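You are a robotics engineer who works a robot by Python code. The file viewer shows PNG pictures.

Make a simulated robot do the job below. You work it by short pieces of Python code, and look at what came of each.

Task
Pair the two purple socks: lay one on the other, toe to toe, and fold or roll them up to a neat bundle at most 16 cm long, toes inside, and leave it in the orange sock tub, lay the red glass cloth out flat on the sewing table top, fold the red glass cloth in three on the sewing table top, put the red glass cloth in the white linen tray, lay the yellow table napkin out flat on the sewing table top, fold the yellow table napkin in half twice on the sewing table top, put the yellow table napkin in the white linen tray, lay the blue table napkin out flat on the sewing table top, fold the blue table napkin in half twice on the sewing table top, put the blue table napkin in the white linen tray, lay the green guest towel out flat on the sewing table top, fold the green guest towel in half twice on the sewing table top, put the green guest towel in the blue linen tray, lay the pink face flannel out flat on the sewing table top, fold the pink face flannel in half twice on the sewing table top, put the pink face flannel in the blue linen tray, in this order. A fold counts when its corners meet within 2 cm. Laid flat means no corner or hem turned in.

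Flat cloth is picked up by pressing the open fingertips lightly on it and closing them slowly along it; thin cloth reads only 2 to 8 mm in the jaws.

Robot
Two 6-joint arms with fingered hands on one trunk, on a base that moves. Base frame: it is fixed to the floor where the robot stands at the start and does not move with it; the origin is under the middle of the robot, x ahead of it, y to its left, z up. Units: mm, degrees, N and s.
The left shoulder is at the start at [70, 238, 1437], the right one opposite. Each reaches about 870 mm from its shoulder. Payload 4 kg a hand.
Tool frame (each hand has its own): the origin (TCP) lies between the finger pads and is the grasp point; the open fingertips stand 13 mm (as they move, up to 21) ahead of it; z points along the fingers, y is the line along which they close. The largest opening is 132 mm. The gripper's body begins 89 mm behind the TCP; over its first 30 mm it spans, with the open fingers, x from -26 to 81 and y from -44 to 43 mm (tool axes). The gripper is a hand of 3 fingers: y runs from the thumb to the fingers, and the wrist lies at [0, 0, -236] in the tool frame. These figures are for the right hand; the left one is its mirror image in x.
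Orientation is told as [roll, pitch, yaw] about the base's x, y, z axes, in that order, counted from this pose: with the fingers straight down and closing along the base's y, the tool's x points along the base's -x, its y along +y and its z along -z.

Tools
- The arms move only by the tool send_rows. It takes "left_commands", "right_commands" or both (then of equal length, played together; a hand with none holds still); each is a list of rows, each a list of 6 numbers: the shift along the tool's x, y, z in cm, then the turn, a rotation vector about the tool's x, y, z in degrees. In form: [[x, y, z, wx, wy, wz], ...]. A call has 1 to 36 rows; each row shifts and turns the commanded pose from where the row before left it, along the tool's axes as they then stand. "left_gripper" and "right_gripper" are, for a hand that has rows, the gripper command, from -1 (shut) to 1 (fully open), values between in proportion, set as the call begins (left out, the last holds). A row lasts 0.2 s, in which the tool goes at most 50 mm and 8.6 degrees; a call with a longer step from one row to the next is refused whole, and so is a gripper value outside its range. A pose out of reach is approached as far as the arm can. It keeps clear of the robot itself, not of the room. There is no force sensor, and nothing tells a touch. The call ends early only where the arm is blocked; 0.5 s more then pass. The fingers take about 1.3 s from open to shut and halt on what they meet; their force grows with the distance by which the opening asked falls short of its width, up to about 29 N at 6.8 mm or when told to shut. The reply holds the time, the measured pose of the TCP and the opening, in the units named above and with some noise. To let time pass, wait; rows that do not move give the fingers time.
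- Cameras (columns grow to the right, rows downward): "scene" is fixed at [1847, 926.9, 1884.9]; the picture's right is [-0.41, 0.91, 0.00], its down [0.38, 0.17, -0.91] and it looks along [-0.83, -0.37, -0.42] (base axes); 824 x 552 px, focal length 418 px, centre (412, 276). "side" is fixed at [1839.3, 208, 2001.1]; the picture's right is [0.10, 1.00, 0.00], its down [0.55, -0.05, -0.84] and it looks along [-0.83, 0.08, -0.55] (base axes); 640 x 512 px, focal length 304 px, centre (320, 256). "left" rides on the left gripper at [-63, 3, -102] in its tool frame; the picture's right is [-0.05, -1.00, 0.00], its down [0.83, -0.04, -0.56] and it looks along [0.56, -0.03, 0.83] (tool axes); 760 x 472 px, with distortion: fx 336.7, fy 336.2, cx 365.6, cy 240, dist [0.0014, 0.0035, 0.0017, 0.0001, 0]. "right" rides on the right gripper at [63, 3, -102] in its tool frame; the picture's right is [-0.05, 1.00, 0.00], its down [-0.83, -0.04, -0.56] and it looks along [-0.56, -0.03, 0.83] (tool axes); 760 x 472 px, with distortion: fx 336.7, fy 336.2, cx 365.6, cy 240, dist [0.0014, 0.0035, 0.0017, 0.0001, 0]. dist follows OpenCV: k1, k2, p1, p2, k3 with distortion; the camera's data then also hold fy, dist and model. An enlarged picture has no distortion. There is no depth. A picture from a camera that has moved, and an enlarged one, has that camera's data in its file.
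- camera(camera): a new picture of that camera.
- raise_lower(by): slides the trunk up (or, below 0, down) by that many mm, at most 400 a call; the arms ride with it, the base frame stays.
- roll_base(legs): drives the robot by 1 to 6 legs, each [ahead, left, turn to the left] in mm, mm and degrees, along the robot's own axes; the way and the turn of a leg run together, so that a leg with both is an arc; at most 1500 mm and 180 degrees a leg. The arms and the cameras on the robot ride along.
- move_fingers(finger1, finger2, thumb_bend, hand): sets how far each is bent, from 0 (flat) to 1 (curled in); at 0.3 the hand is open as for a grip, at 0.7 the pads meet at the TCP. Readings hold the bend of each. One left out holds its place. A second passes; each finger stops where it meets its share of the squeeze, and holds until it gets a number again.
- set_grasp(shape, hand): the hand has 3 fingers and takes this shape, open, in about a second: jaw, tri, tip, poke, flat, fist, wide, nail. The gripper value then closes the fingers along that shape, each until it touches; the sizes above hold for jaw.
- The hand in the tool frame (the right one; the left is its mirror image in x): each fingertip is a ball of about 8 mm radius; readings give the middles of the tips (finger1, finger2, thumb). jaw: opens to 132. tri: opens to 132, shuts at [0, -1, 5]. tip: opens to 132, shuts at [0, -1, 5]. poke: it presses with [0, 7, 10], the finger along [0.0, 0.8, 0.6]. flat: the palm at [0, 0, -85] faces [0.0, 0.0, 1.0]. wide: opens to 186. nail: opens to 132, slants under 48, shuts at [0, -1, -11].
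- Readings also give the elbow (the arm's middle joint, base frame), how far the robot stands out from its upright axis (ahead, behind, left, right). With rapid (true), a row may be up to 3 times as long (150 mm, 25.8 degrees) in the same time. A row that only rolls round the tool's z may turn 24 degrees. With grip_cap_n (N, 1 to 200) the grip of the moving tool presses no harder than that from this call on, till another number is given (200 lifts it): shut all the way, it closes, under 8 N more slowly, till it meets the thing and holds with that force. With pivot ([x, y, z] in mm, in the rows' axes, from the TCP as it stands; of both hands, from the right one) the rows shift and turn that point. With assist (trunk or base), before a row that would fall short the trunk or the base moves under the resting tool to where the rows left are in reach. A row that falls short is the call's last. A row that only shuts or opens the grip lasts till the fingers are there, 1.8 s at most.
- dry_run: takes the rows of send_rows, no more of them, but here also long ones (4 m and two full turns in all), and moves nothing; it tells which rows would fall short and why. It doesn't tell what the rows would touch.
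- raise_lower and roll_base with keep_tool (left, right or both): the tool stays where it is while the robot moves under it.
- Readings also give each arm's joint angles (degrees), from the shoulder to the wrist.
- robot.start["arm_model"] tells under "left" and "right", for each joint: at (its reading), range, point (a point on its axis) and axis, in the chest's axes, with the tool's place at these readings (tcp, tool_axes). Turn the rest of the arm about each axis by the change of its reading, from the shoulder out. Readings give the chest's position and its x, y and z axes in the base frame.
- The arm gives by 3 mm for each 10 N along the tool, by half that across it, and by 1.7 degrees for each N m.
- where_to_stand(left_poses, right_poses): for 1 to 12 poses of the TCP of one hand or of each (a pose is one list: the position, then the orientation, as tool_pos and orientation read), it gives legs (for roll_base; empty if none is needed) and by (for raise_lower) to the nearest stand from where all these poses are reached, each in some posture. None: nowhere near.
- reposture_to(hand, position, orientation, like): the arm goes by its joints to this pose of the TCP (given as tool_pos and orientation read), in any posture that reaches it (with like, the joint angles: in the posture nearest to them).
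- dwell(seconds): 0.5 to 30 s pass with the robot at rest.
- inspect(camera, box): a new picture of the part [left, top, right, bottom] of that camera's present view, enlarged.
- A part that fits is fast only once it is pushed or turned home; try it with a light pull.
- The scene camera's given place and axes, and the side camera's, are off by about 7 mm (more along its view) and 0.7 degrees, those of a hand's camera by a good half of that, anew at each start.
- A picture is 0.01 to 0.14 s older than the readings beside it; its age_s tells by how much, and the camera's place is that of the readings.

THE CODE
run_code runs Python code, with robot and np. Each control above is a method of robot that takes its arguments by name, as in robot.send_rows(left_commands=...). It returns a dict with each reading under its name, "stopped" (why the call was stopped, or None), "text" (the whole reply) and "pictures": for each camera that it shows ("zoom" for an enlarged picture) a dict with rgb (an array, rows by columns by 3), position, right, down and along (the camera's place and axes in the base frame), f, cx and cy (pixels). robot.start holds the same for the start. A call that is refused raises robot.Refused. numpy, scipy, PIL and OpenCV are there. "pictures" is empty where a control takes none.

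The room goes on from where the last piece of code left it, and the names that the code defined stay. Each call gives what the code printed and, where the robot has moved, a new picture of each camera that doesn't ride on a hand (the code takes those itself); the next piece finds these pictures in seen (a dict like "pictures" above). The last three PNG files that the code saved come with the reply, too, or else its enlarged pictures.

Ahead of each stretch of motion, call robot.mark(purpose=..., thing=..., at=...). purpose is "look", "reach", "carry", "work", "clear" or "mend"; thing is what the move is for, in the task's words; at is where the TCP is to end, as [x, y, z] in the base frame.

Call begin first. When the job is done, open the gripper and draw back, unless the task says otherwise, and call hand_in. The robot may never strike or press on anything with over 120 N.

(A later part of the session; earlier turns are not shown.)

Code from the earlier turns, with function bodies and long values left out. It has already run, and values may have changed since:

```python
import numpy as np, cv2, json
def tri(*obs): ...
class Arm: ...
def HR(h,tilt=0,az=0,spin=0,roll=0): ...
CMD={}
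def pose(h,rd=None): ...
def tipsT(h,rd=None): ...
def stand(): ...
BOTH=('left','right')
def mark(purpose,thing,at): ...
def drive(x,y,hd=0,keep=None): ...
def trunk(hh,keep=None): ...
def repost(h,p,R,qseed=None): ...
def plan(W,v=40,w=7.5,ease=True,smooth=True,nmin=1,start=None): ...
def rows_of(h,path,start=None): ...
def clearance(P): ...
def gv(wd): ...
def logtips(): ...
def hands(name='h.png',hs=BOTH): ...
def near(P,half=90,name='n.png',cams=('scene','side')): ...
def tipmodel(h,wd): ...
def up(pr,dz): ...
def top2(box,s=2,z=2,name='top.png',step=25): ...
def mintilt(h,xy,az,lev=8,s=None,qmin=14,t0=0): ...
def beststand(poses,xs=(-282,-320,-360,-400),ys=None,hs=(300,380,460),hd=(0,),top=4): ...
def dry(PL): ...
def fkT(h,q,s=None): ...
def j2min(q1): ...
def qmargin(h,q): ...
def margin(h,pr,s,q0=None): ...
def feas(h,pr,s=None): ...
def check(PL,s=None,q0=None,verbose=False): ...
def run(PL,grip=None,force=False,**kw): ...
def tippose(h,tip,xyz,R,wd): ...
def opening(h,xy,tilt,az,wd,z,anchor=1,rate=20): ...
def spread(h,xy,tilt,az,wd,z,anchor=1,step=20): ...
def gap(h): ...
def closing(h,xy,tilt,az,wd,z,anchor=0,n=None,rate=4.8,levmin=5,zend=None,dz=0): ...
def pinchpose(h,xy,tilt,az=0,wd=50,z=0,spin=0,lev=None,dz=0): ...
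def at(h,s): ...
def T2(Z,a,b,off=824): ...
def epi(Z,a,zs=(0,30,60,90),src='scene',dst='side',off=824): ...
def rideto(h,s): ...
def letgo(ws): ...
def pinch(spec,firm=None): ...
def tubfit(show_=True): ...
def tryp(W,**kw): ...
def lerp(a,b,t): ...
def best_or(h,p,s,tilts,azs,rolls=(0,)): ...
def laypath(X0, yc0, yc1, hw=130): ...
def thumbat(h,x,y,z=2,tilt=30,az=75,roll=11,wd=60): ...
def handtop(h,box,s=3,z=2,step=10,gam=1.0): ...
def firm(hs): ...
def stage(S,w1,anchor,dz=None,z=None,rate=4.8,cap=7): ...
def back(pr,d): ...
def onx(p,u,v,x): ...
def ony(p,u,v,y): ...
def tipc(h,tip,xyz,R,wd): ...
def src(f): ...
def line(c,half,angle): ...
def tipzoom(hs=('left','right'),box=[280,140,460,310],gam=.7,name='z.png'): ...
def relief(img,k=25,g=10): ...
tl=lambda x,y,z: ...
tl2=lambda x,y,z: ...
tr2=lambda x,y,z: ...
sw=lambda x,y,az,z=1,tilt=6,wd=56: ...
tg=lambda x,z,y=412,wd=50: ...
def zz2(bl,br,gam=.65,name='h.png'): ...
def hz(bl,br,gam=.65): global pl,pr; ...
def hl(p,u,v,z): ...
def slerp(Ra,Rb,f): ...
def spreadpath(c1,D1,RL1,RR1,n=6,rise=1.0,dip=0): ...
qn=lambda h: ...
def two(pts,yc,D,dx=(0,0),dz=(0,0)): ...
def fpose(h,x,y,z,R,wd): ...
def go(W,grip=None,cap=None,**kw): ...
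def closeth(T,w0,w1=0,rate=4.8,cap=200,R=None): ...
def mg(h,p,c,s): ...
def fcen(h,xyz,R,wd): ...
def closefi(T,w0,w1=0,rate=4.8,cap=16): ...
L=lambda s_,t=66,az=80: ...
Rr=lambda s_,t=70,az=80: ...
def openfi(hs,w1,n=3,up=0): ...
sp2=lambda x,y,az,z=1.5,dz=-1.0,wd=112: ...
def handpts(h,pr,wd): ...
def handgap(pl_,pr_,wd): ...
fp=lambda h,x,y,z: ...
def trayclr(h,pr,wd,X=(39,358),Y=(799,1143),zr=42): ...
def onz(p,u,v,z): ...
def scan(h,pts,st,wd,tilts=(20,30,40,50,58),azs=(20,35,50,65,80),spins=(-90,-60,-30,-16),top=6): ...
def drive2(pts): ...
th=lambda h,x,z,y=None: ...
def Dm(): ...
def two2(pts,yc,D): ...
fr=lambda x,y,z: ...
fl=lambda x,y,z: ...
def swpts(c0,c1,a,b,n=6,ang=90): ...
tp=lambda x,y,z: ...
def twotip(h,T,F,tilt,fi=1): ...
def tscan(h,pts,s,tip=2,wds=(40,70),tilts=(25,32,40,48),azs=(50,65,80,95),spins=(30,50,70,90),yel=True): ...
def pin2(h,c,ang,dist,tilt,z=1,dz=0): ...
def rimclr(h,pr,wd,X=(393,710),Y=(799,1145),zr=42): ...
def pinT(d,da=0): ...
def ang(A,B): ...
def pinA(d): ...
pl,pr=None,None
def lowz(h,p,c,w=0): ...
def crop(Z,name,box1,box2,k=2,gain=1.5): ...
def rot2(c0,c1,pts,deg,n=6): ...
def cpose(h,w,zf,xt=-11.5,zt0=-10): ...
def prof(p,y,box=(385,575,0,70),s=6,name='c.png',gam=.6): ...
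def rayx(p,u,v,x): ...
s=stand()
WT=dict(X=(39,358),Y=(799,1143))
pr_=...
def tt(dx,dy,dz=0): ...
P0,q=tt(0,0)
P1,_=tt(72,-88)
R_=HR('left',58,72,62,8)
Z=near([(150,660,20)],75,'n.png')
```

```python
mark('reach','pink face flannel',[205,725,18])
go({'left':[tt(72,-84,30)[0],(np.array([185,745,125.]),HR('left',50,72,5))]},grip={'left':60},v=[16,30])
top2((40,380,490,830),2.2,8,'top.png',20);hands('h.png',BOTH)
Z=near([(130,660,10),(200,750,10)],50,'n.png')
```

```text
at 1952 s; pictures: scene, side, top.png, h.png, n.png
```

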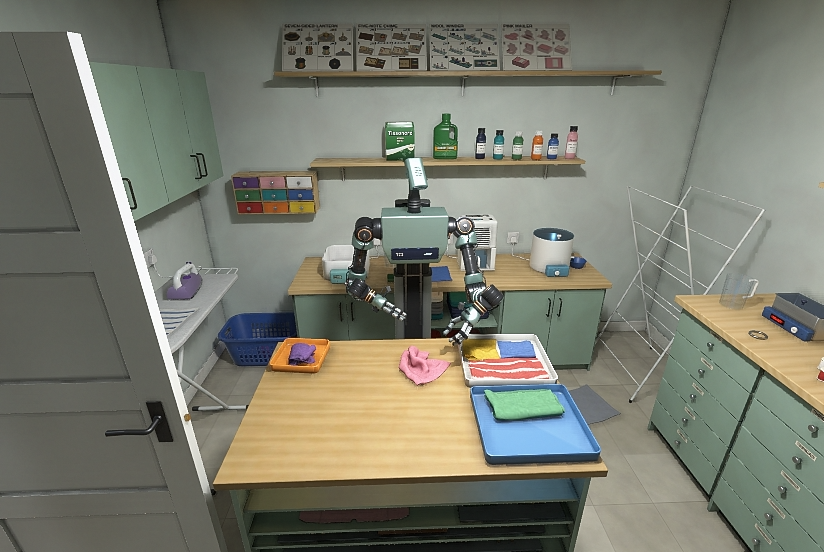

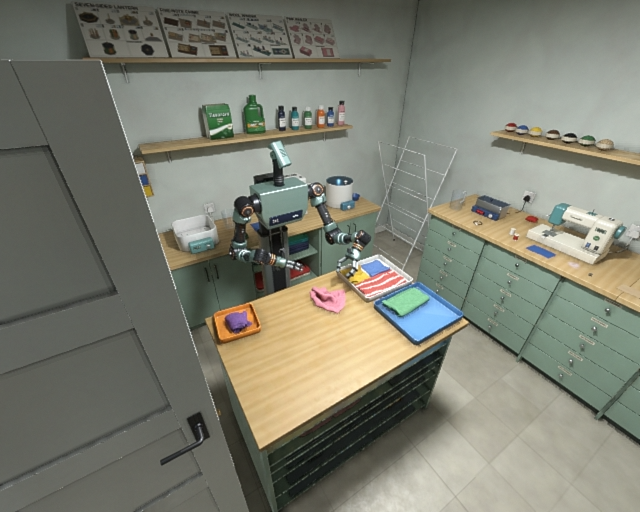

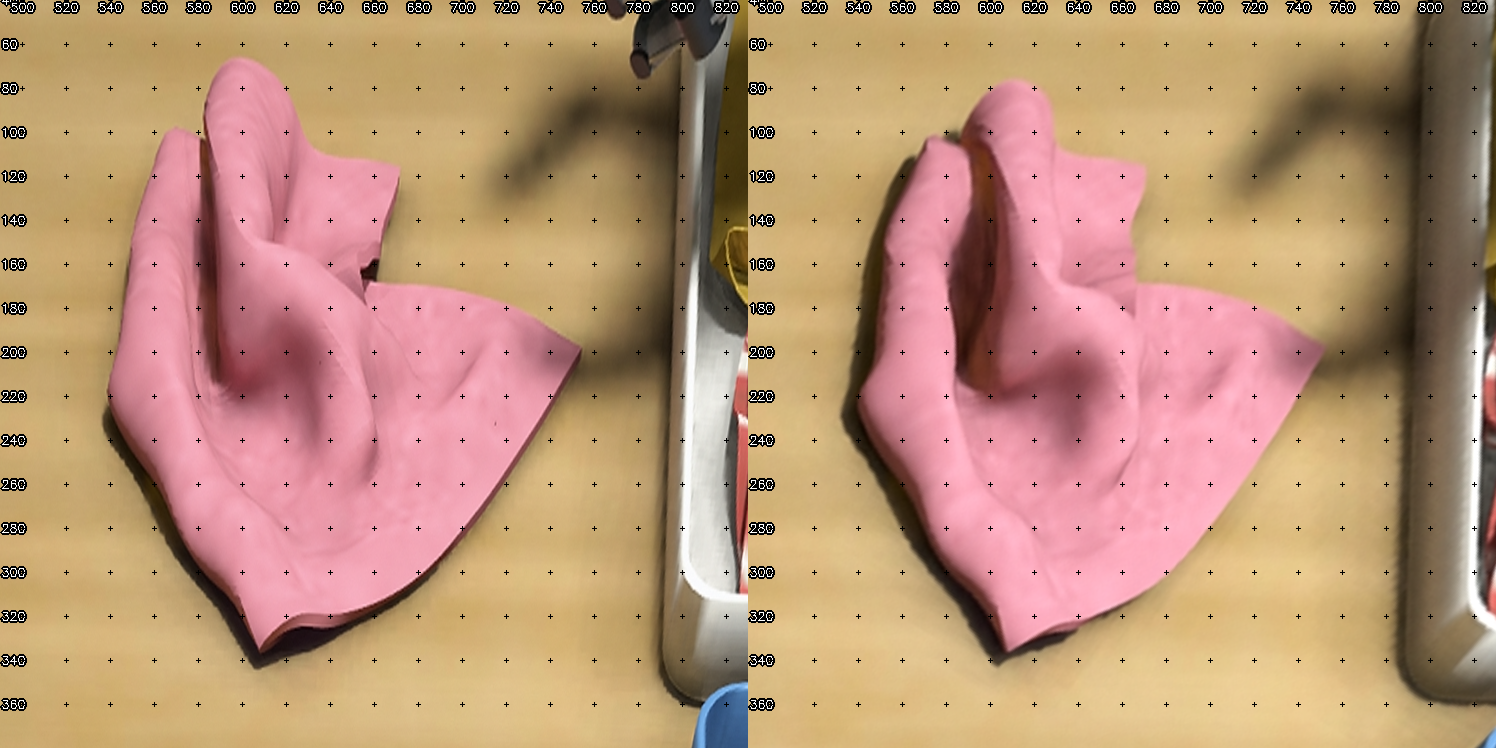

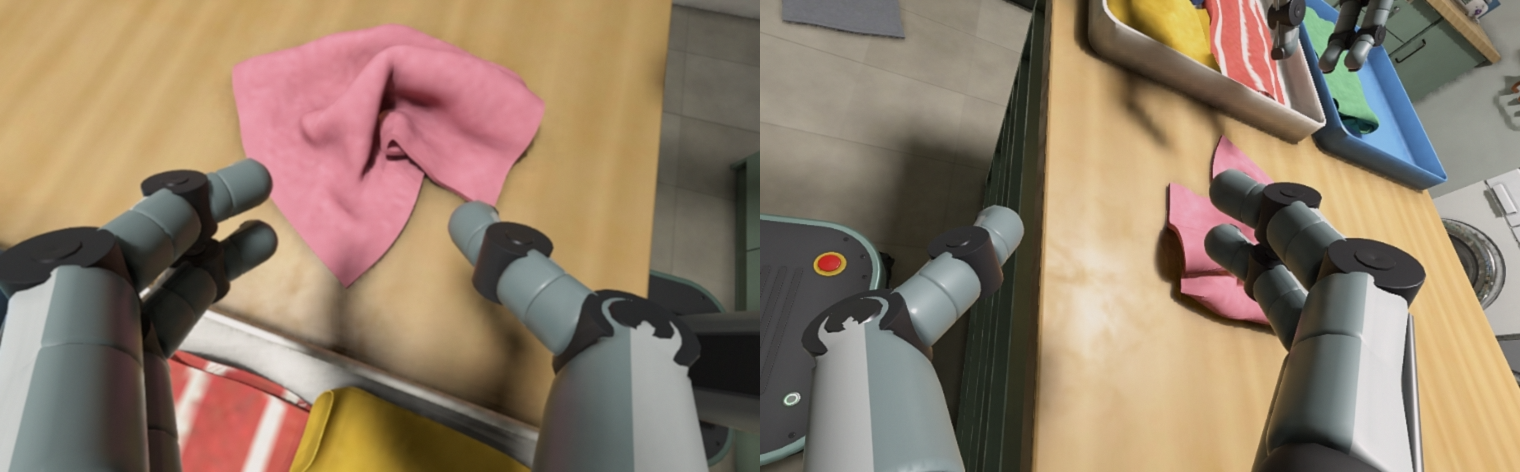

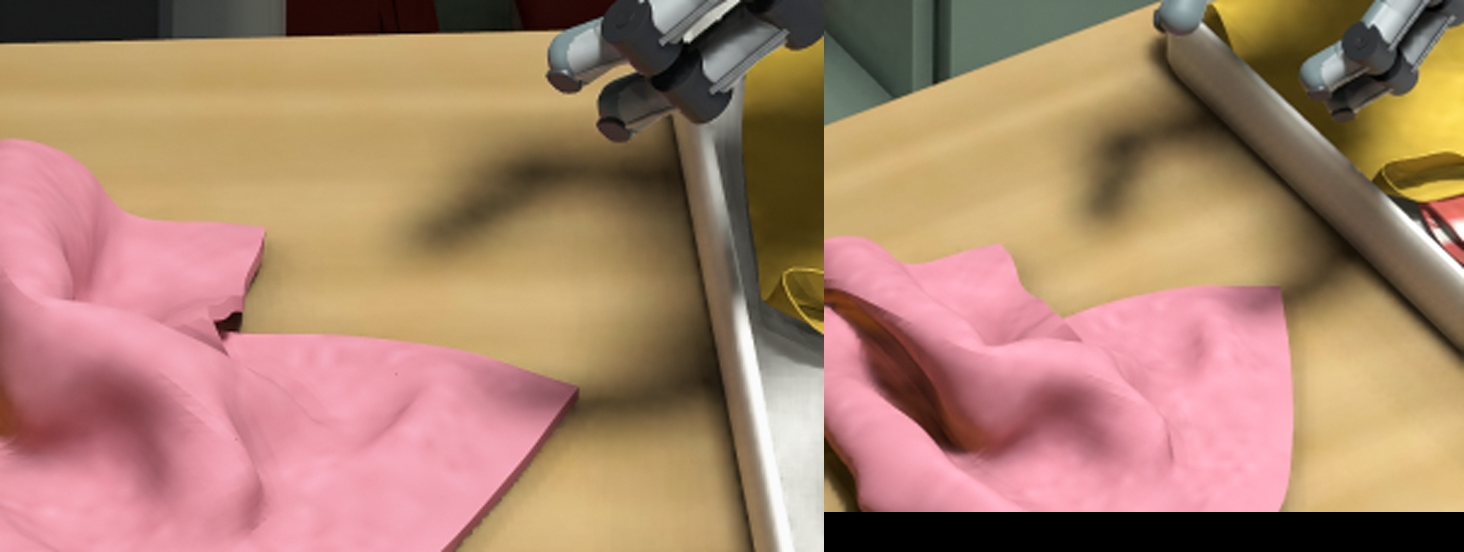

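```python
import time, inspect
print(inspect.currentframe().f_code.co_filename)
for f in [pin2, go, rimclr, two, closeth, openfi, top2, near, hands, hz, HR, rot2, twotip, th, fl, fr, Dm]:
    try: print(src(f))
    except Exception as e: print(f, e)
print(stand(), pose('left')[0], pose('right')[0])
```

```text
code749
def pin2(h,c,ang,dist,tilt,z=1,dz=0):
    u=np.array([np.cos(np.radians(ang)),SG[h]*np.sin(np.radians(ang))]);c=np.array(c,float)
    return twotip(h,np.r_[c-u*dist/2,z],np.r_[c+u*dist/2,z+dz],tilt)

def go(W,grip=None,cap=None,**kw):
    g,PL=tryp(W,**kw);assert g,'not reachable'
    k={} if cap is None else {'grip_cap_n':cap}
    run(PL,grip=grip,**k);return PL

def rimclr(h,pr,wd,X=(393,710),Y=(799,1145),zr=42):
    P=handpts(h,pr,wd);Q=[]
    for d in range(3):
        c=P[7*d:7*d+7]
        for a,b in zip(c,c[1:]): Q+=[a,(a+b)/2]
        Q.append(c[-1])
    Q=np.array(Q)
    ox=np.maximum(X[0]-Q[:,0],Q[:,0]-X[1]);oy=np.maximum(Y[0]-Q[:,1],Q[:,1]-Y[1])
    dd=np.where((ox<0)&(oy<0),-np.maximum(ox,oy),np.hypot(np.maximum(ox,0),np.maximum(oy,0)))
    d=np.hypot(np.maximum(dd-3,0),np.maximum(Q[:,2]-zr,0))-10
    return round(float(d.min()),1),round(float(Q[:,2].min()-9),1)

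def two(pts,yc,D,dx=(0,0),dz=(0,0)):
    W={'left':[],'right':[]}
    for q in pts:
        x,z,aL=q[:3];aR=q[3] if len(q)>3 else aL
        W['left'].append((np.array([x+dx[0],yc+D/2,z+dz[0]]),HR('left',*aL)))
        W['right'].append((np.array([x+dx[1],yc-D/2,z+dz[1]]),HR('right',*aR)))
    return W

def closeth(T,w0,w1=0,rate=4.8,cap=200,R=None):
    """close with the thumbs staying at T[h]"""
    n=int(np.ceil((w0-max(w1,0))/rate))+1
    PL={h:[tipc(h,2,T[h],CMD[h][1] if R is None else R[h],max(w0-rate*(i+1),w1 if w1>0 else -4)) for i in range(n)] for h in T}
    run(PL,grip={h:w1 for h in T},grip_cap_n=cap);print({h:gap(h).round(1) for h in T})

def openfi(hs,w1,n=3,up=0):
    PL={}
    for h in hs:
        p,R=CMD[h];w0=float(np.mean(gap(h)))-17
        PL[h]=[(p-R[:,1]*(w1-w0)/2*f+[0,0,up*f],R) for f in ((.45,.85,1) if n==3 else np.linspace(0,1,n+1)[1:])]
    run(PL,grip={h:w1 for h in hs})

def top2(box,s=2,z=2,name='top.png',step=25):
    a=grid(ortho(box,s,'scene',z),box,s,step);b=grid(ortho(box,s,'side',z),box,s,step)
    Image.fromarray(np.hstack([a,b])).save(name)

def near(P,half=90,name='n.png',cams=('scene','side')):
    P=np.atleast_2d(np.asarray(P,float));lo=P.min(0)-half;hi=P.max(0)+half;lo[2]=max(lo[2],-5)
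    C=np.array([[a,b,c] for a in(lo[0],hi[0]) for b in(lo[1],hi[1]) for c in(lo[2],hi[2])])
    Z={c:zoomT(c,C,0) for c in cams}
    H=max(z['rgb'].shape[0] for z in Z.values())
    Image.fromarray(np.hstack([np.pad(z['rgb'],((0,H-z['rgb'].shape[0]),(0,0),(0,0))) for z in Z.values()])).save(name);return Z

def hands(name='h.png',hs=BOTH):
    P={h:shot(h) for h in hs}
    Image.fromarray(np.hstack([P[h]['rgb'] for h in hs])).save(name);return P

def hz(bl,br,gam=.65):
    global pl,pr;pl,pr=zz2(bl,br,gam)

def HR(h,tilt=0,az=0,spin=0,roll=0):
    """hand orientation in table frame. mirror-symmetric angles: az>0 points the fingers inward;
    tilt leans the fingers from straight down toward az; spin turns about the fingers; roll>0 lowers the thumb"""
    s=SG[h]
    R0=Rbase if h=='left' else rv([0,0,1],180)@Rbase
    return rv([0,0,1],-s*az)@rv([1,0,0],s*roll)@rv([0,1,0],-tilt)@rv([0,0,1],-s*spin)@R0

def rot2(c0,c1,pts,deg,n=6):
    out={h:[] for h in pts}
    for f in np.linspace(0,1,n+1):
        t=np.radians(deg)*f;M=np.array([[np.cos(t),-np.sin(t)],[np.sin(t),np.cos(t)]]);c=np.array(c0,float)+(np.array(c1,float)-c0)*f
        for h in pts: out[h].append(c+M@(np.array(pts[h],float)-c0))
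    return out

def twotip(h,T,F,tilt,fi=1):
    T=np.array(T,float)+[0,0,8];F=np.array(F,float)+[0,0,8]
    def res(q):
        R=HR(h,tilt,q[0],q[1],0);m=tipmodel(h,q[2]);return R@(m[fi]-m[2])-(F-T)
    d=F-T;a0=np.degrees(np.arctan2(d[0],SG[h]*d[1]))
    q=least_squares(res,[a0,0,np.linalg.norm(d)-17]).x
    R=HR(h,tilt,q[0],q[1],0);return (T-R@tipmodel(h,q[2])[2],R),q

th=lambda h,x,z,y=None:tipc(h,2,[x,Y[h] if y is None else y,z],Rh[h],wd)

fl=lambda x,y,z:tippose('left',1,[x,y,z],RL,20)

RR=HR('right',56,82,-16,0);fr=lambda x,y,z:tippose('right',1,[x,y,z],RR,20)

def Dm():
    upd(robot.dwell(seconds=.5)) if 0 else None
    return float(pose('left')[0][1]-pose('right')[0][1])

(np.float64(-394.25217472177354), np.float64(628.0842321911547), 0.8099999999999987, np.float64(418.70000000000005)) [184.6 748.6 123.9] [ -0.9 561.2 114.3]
at 1952 s; pictures: none, as the robot has not moved
```

```python
top2((0,480,420,820),2.4,4,'top.png',25)
Z=near([[80,540,0],[335,753,0]],50,'n.png')
P=hands('h.png')
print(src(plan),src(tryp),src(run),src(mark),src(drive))
```

```text
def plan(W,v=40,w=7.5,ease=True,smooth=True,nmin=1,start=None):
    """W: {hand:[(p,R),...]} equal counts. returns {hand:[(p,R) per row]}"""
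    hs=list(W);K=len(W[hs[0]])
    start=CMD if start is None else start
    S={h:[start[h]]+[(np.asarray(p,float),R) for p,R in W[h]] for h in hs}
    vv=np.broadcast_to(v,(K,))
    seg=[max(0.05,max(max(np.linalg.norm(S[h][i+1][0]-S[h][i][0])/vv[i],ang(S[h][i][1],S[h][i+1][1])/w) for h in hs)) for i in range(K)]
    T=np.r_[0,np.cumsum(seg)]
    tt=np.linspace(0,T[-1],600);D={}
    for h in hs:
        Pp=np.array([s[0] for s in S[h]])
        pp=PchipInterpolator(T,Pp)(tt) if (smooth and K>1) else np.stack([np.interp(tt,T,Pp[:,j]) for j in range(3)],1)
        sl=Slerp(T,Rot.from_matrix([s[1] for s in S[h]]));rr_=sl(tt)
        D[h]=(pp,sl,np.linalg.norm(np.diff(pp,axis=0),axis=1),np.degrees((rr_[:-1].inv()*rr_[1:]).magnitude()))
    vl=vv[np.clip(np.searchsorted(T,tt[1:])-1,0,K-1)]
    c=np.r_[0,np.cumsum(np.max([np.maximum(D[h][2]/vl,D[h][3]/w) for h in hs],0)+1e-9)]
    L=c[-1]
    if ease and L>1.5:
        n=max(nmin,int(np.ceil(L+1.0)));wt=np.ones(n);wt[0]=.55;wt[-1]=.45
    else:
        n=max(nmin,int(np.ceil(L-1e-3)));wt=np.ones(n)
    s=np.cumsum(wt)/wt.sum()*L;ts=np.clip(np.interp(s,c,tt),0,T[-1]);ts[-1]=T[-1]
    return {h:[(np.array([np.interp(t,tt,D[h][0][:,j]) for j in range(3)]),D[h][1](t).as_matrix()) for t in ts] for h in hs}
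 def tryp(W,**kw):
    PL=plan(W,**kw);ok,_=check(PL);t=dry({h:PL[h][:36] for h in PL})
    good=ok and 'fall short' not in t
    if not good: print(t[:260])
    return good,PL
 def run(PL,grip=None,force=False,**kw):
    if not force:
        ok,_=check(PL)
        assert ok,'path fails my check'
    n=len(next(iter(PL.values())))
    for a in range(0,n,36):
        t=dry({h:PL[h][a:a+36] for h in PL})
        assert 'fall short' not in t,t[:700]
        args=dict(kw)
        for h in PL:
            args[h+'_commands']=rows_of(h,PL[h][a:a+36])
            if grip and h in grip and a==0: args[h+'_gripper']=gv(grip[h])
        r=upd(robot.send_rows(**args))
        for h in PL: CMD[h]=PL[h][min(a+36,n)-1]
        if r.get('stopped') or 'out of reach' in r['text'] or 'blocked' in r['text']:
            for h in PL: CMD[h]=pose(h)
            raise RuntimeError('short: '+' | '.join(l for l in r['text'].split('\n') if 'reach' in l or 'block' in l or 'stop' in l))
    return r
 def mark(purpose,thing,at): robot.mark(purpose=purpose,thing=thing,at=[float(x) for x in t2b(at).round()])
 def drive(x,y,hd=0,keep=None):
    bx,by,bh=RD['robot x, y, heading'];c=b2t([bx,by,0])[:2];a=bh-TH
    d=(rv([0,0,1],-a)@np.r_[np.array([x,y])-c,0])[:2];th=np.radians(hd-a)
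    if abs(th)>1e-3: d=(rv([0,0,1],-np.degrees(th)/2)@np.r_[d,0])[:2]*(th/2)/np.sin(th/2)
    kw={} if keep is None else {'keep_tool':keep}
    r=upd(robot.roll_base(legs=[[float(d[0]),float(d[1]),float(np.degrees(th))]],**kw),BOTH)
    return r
at 1952 s; pictures: top.png, n.png, h.png
```

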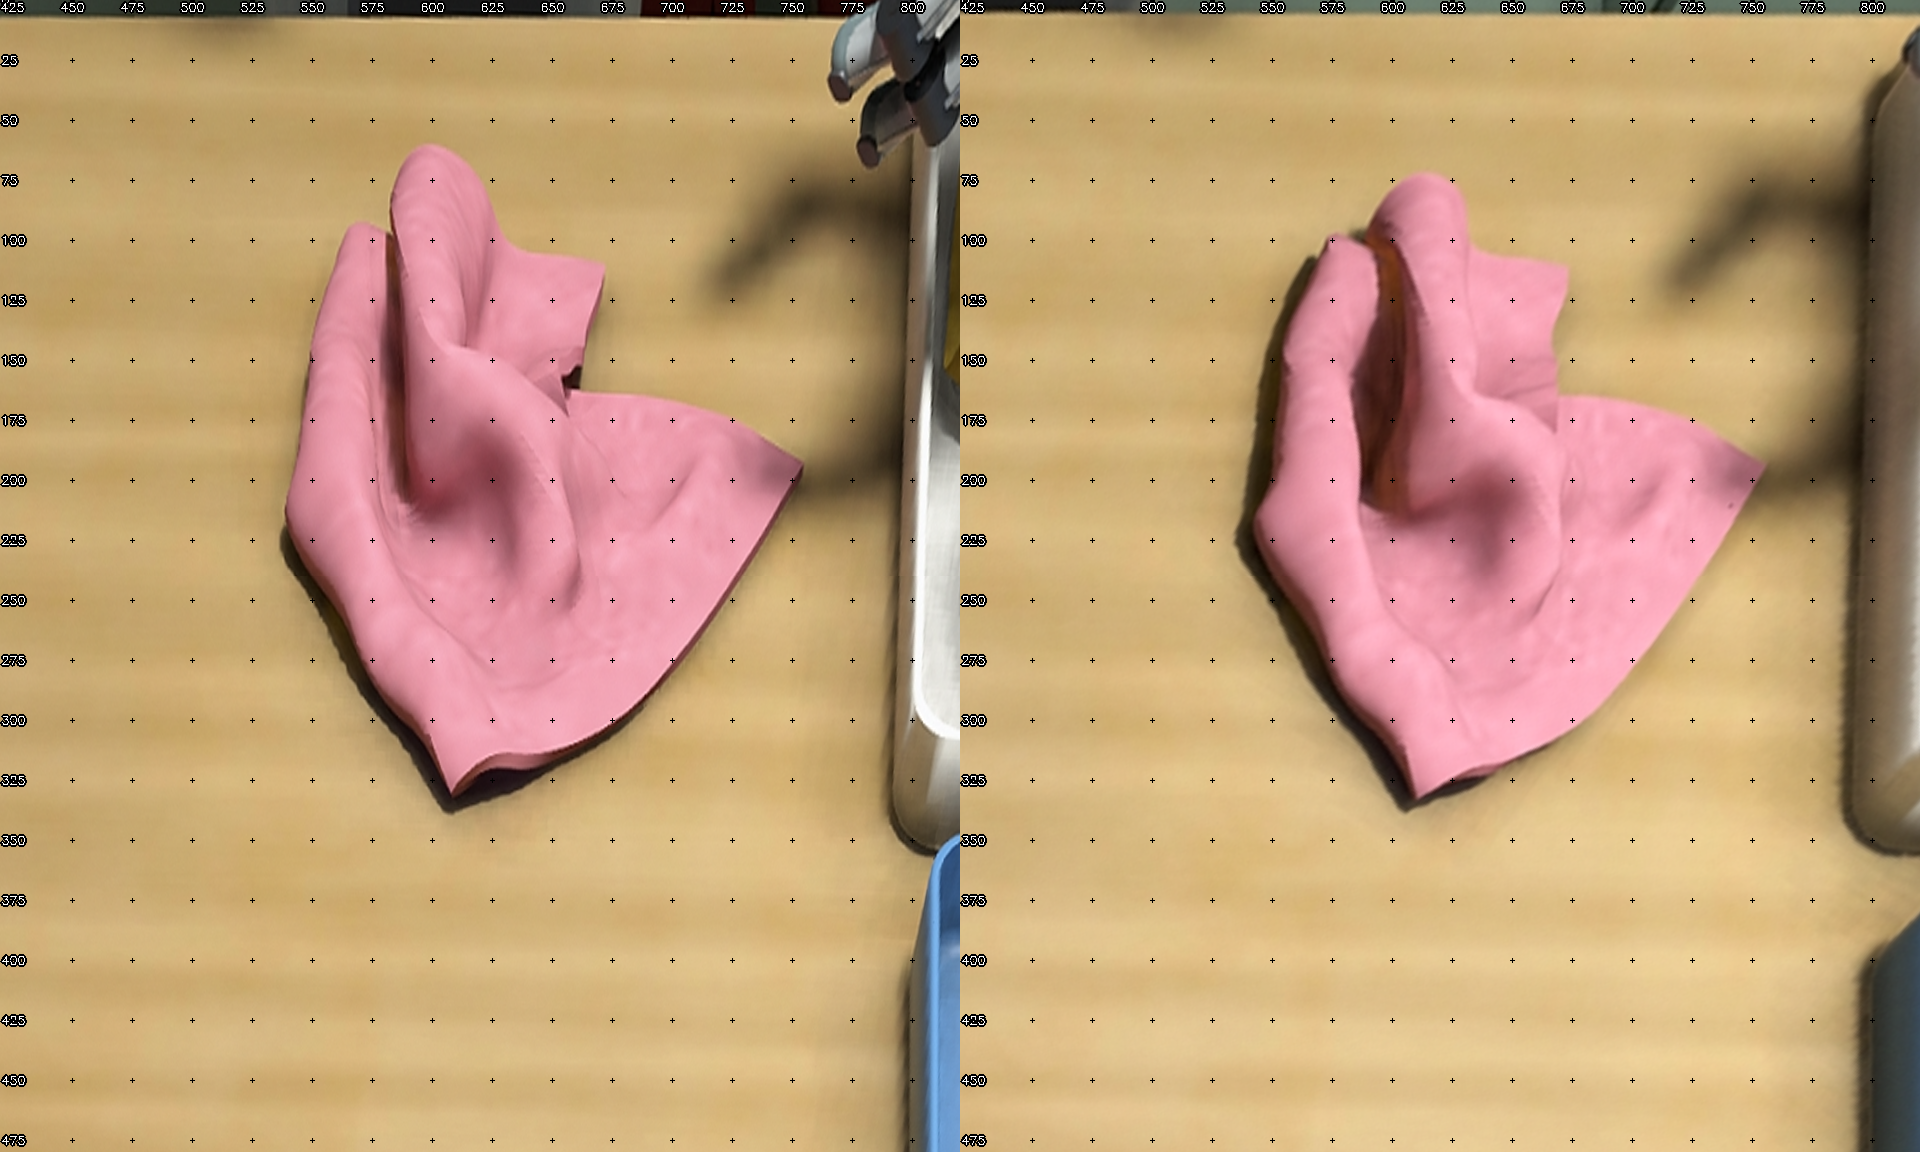

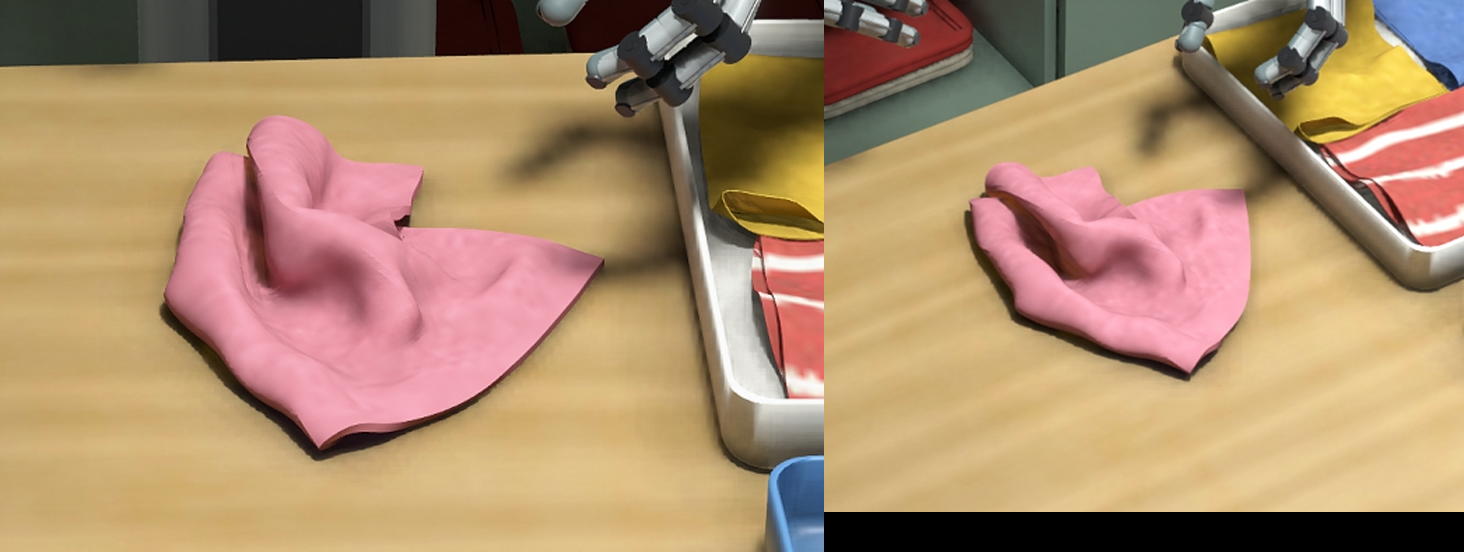

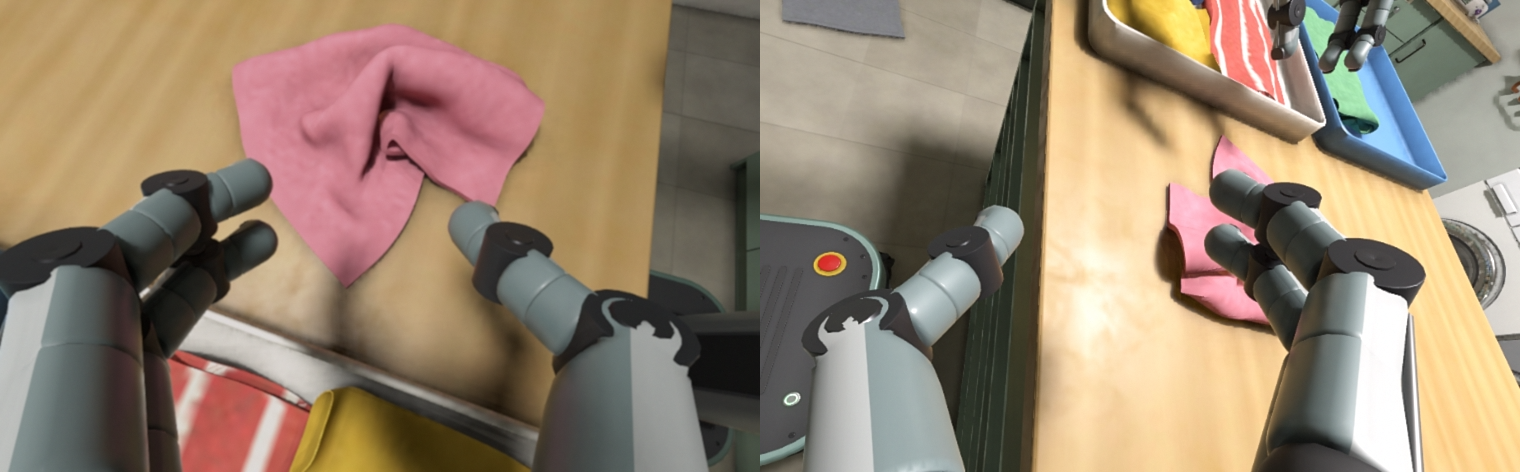

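```python
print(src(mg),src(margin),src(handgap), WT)
S0=stand()
for tilt in (40,45,50,55):
    pr_,q=pin2('left',(205,716),12,60,tilt,z=5,dz=-2.5)
    print('L',tilt,q.round(0),rimclr('left',pr_,q[2],**WT),[round(margin('left',pr_,(x,y,0,z),qn('left')),0) for x,y,z in((-394,628,418),(-394,700,418),(-450,700,418),(-450,760,418),(-490,700,418))])
for an in (90,105,120,135,-5):
  for tilt in (40,50,60):
    pr_,q=pin2('right',(133,646),an,52,tilt,z=5,dz=-2.5)
    print('R',an,tilt,q.round(0),[round(margin('right',pr_,(x,y,0,z),qn('right')),0) for x,y,z in((-394,628,418),(-394,700,418),(-450,700,418),(-450,760,418),(-490,700,418),(-500,800,418))])
```

```text
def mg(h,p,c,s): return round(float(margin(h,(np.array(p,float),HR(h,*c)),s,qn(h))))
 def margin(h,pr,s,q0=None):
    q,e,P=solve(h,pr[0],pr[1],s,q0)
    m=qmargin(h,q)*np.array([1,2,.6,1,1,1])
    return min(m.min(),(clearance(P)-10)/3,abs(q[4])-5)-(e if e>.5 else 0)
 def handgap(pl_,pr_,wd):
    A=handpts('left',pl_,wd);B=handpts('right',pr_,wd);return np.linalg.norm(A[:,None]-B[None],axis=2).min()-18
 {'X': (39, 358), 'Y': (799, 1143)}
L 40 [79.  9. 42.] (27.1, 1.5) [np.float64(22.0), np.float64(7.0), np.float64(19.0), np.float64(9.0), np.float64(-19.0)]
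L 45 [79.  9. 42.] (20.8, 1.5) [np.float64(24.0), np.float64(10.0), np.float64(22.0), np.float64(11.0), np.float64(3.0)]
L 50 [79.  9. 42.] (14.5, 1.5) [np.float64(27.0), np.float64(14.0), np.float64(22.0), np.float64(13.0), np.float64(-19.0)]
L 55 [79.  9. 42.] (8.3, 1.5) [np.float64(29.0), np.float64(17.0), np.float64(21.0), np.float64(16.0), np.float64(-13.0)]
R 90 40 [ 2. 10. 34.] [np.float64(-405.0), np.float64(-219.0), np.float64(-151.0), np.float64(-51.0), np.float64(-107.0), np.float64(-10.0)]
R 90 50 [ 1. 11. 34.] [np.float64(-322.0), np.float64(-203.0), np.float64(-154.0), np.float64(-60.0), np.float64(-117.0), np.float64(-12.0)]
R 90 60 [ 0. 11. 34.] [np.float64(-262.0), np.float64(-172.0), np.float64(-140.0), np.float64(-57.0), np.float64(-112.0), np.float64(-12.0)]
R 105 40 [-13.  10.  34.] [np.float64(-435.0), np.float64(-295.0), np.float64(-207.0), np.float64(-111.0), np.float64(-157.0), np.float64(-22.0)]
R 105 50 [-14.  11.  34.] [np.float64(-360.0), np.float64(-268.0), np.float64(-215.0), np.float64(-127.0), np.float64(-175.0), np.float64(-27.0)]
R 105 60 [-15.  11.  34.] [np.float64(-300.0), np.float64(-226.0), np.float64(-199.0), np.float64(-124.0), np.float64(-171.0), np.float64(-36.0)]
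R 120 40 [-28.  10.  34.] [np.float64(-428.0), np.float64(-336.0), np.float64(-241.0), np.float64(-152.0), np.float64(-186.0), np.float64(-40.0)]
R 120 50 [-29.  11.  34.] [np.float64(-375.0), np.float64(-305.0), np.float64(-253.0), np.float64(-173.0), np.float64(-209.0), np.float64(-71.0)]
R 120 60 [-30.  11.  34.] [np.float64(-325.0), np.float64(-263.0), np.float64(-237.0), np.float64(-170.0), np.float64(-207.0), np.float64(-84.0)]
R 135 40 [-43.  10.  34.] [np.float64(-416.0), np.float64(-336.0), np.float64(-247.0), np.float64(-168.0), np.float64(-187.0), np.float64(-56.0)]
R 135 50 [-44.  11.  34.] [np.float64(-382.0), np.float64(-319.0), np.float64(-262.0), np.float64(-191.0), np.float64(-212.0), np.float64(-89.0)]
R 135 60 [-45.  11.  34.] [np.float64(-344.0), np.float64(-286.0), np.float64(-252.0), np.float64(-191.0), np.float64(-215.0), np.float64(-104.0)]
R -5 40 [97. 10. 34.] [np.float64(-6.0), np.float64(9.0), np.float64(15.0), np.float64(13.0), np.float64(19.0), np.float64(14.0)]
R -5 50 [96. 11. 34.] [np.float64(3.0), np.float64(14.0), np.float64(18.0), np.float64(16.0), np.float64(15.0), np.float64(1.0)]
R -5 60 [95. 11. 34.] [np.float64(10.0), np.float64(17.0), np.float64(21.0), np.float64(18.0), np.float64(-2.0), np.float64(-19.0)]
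at 1952 s; pictures: none, as the robot has not moved
```

```python
prL,qL=pin2('left',(205,716),12,60,47,z=5,dz=-2.5)
for an in (70,60,50,40):
  for tilt in (45,55):
    pr_,q=pin2('right',(299,607),an,56,tilt,z=5,dz=-2.5)
    print('R',an,tilt,q.round(0),round(handgap(prL,pr_,42)),[round(margin('right',pr_,(x,y,0,z),qn('right'))) for x,y,z in((-394,628,418),(-394,700,418),(-420,680,418),(-450,700,418),(-394,628,340),(-420,680,340))])
print([round(margin('left',prL,(x,y,0,z),qn('left'))) for x,y,z in((-394,628,418),(-394,700,418),(-420,680,418),(-450,700,418),(-394,628,340),(-420,680,340))])
Z=near([[305,607,5]],55,'n.png')
```

```text
R 70 45 [21. 10. 38.] 46 [-18, -1, -1, 10, -27, -3]
R 70 55 [21. 10. 38.] 46 [-21, -2, -3, 7, -34, -6]
R 60 45 [31. 10. 38.] 56 [-10, 8, 7, 18, -13, 7]
R 60 55 [31. 10. 38.] 56 [-10, 8, 7, 16, -14, 5]
R 50 45 [41. 10. 38.] 65 [-1, 16, 16, 23, -3, 16]
R 50 55 [41. 10. 38.] 66 [0, 18, 16, 26, -3, 16]
R 40 45 [51. 10. 38.] 72 [8, 24, 24, 16, 7, 24]
R 40 55 [51. 10. 38.] 72 [9, 26, 25, 18, 8, 20]
[25, 12, 21, 22, 17, 21]
at 1952 s; pictures: n.png
```

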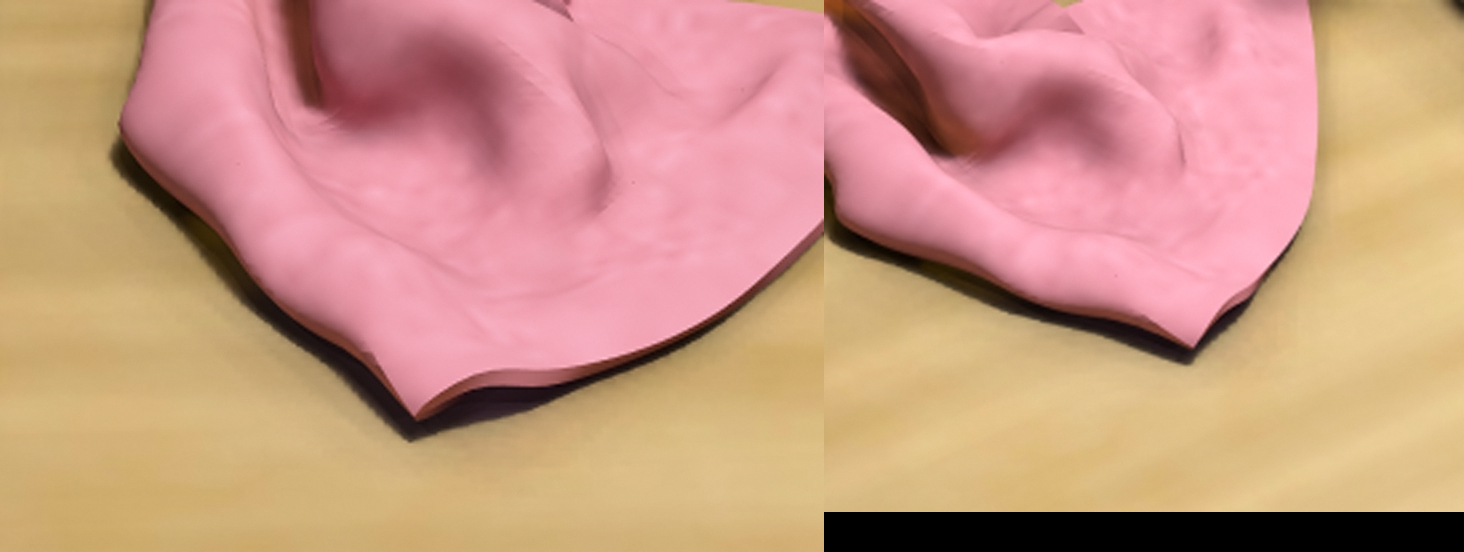

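```python
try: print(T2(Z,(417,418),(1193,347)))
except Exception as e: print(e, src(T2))
cL=(207,714);aL_=22;cR=(300,608);aR_=42
prL,qL=pin2('left',cL,aL_,60,47,z=5,dz=-2.5);prR,qR=pin2('right',cR,aR_,58,47,z=5,dz=-2.5)
S0=stand()
print(qL.round(0),qR.round(0),rimclr('left',prL,qL[2],**WT),handgap(prL,prR,42),margin('left',prL,S0,qn('left')),margin('right',prR,S0,qn('right')))
up=lambda pr_,d:(pr_[0]+np.array(d,float),pr_[1])
W={'left':[up(prL,(-8,8,80)),up(prL,(0,0,45)),up(prL,(0,0,22))],'right':[(np.array([170,560,115.]),slerp(CMD['right'][1],prR[1],.6)),up(prR,(-12,-8,62)),up(prR,(0,0,30))]}
g,PL=tryp(W,v=[40,35,20]);print(g,len(PL['left']))
assert g and rimclr('left',prL,qL[2],**WT)[0]>6
mark('reach','pink face flannel corners',prL[0])
run(PL,grip={'left':qL[2],'right':qR[2]})
print(tipsT('left').round(0),tipsT('right').round(0))
P=hands('h.png');Z=near([[205,716,5],[305,607,5]],60,'n.png')
```

```text
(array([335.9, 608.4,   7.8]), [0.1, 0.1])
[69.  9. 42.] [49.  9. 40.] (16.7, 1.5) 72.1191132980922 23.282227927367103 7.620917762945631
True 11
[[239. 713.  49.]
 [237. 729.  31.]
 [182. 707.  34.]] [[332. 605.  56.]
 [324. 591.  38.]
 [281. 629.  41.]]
at 1955 s; pictures: scene, side, h.png, n.png
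```

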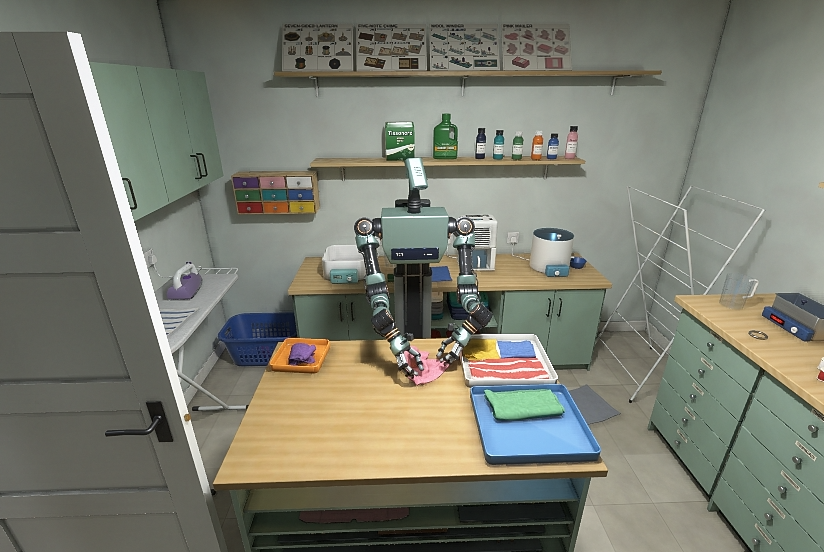

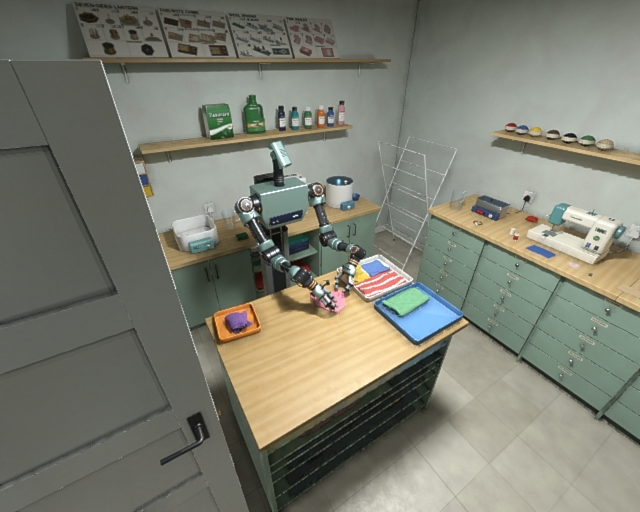

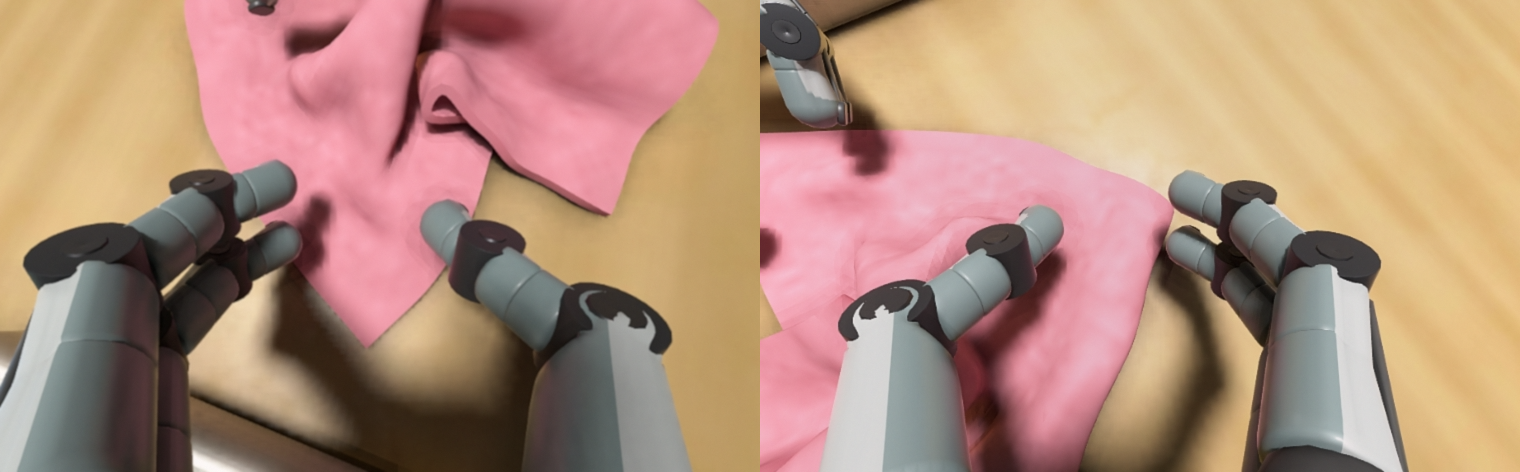

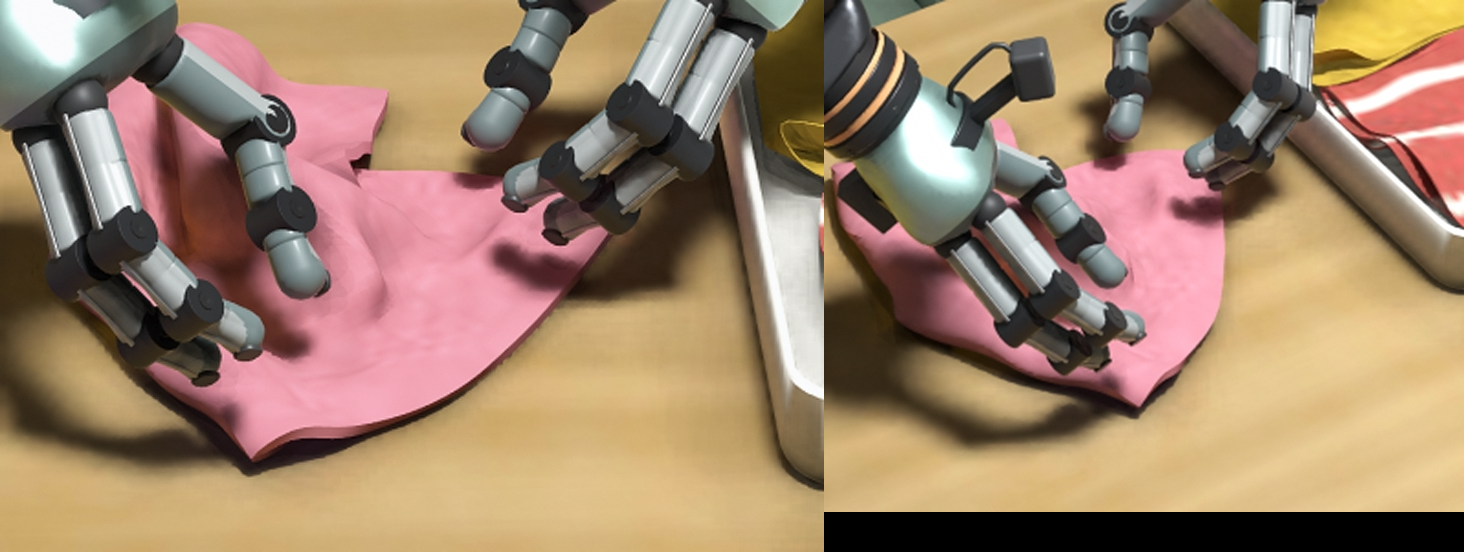

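```python
cL=(204,712);cR=(294,604)
prL,qL=pin2('left',cL,aL_,60,47,z=4.5,dz=-2);prR,qR=pin2('right',cR,aR_,58,47,z=4.5,dz=-2)
go({'left':[up(prL,(0,0,10)),prL],'right':[up(prR,(0,0,12)),prR]},v=[12,7])
print(tipsT('left').round(0),tipsT('right').round(0))
PL={'left':[],'right':[]}
for i in range(13):
    PL['left'].append(pin2('left',cL,aL_,max(30,60-4.8*(i+1)),47,z=4.5,dz=-2*max(30,60-4.8*(i+1))/60)[0])
    PL['right'].append(pin2('right',cR,aR_,max(30,58-4.8*(i+1)),47,z=4.5,dz=-2*max(30,58-4.8*(i+1))/58)[0])
run(PL,grip={'left':0,'right':0},grip_cap_n=16)
print(gap('left'),gap('right'),tipsT('left').round(0),tipsT('right').round(0))
P=hands('h.png');Z=near([[205,716,5],[305,607,5]],60,'n.png')
```

```text
[[237. 709.  28.]
 [235. 726.  11.]
 [181. 703.  13.]] [[324. 600.  29.]
 [317. 585.  11.]
 [274. 624.  14.]]
[ 3.9 14.1] [17.4 21. ] [[202. 702.  26.]
 [214. 720.  13.]
 [199. 711.  17.]] [[301. 617.  27.]
 [301. 597.  11.]
 [284. 616.  14.]]
at 1959 s; pictures: scene, side, h.png, n.png
```

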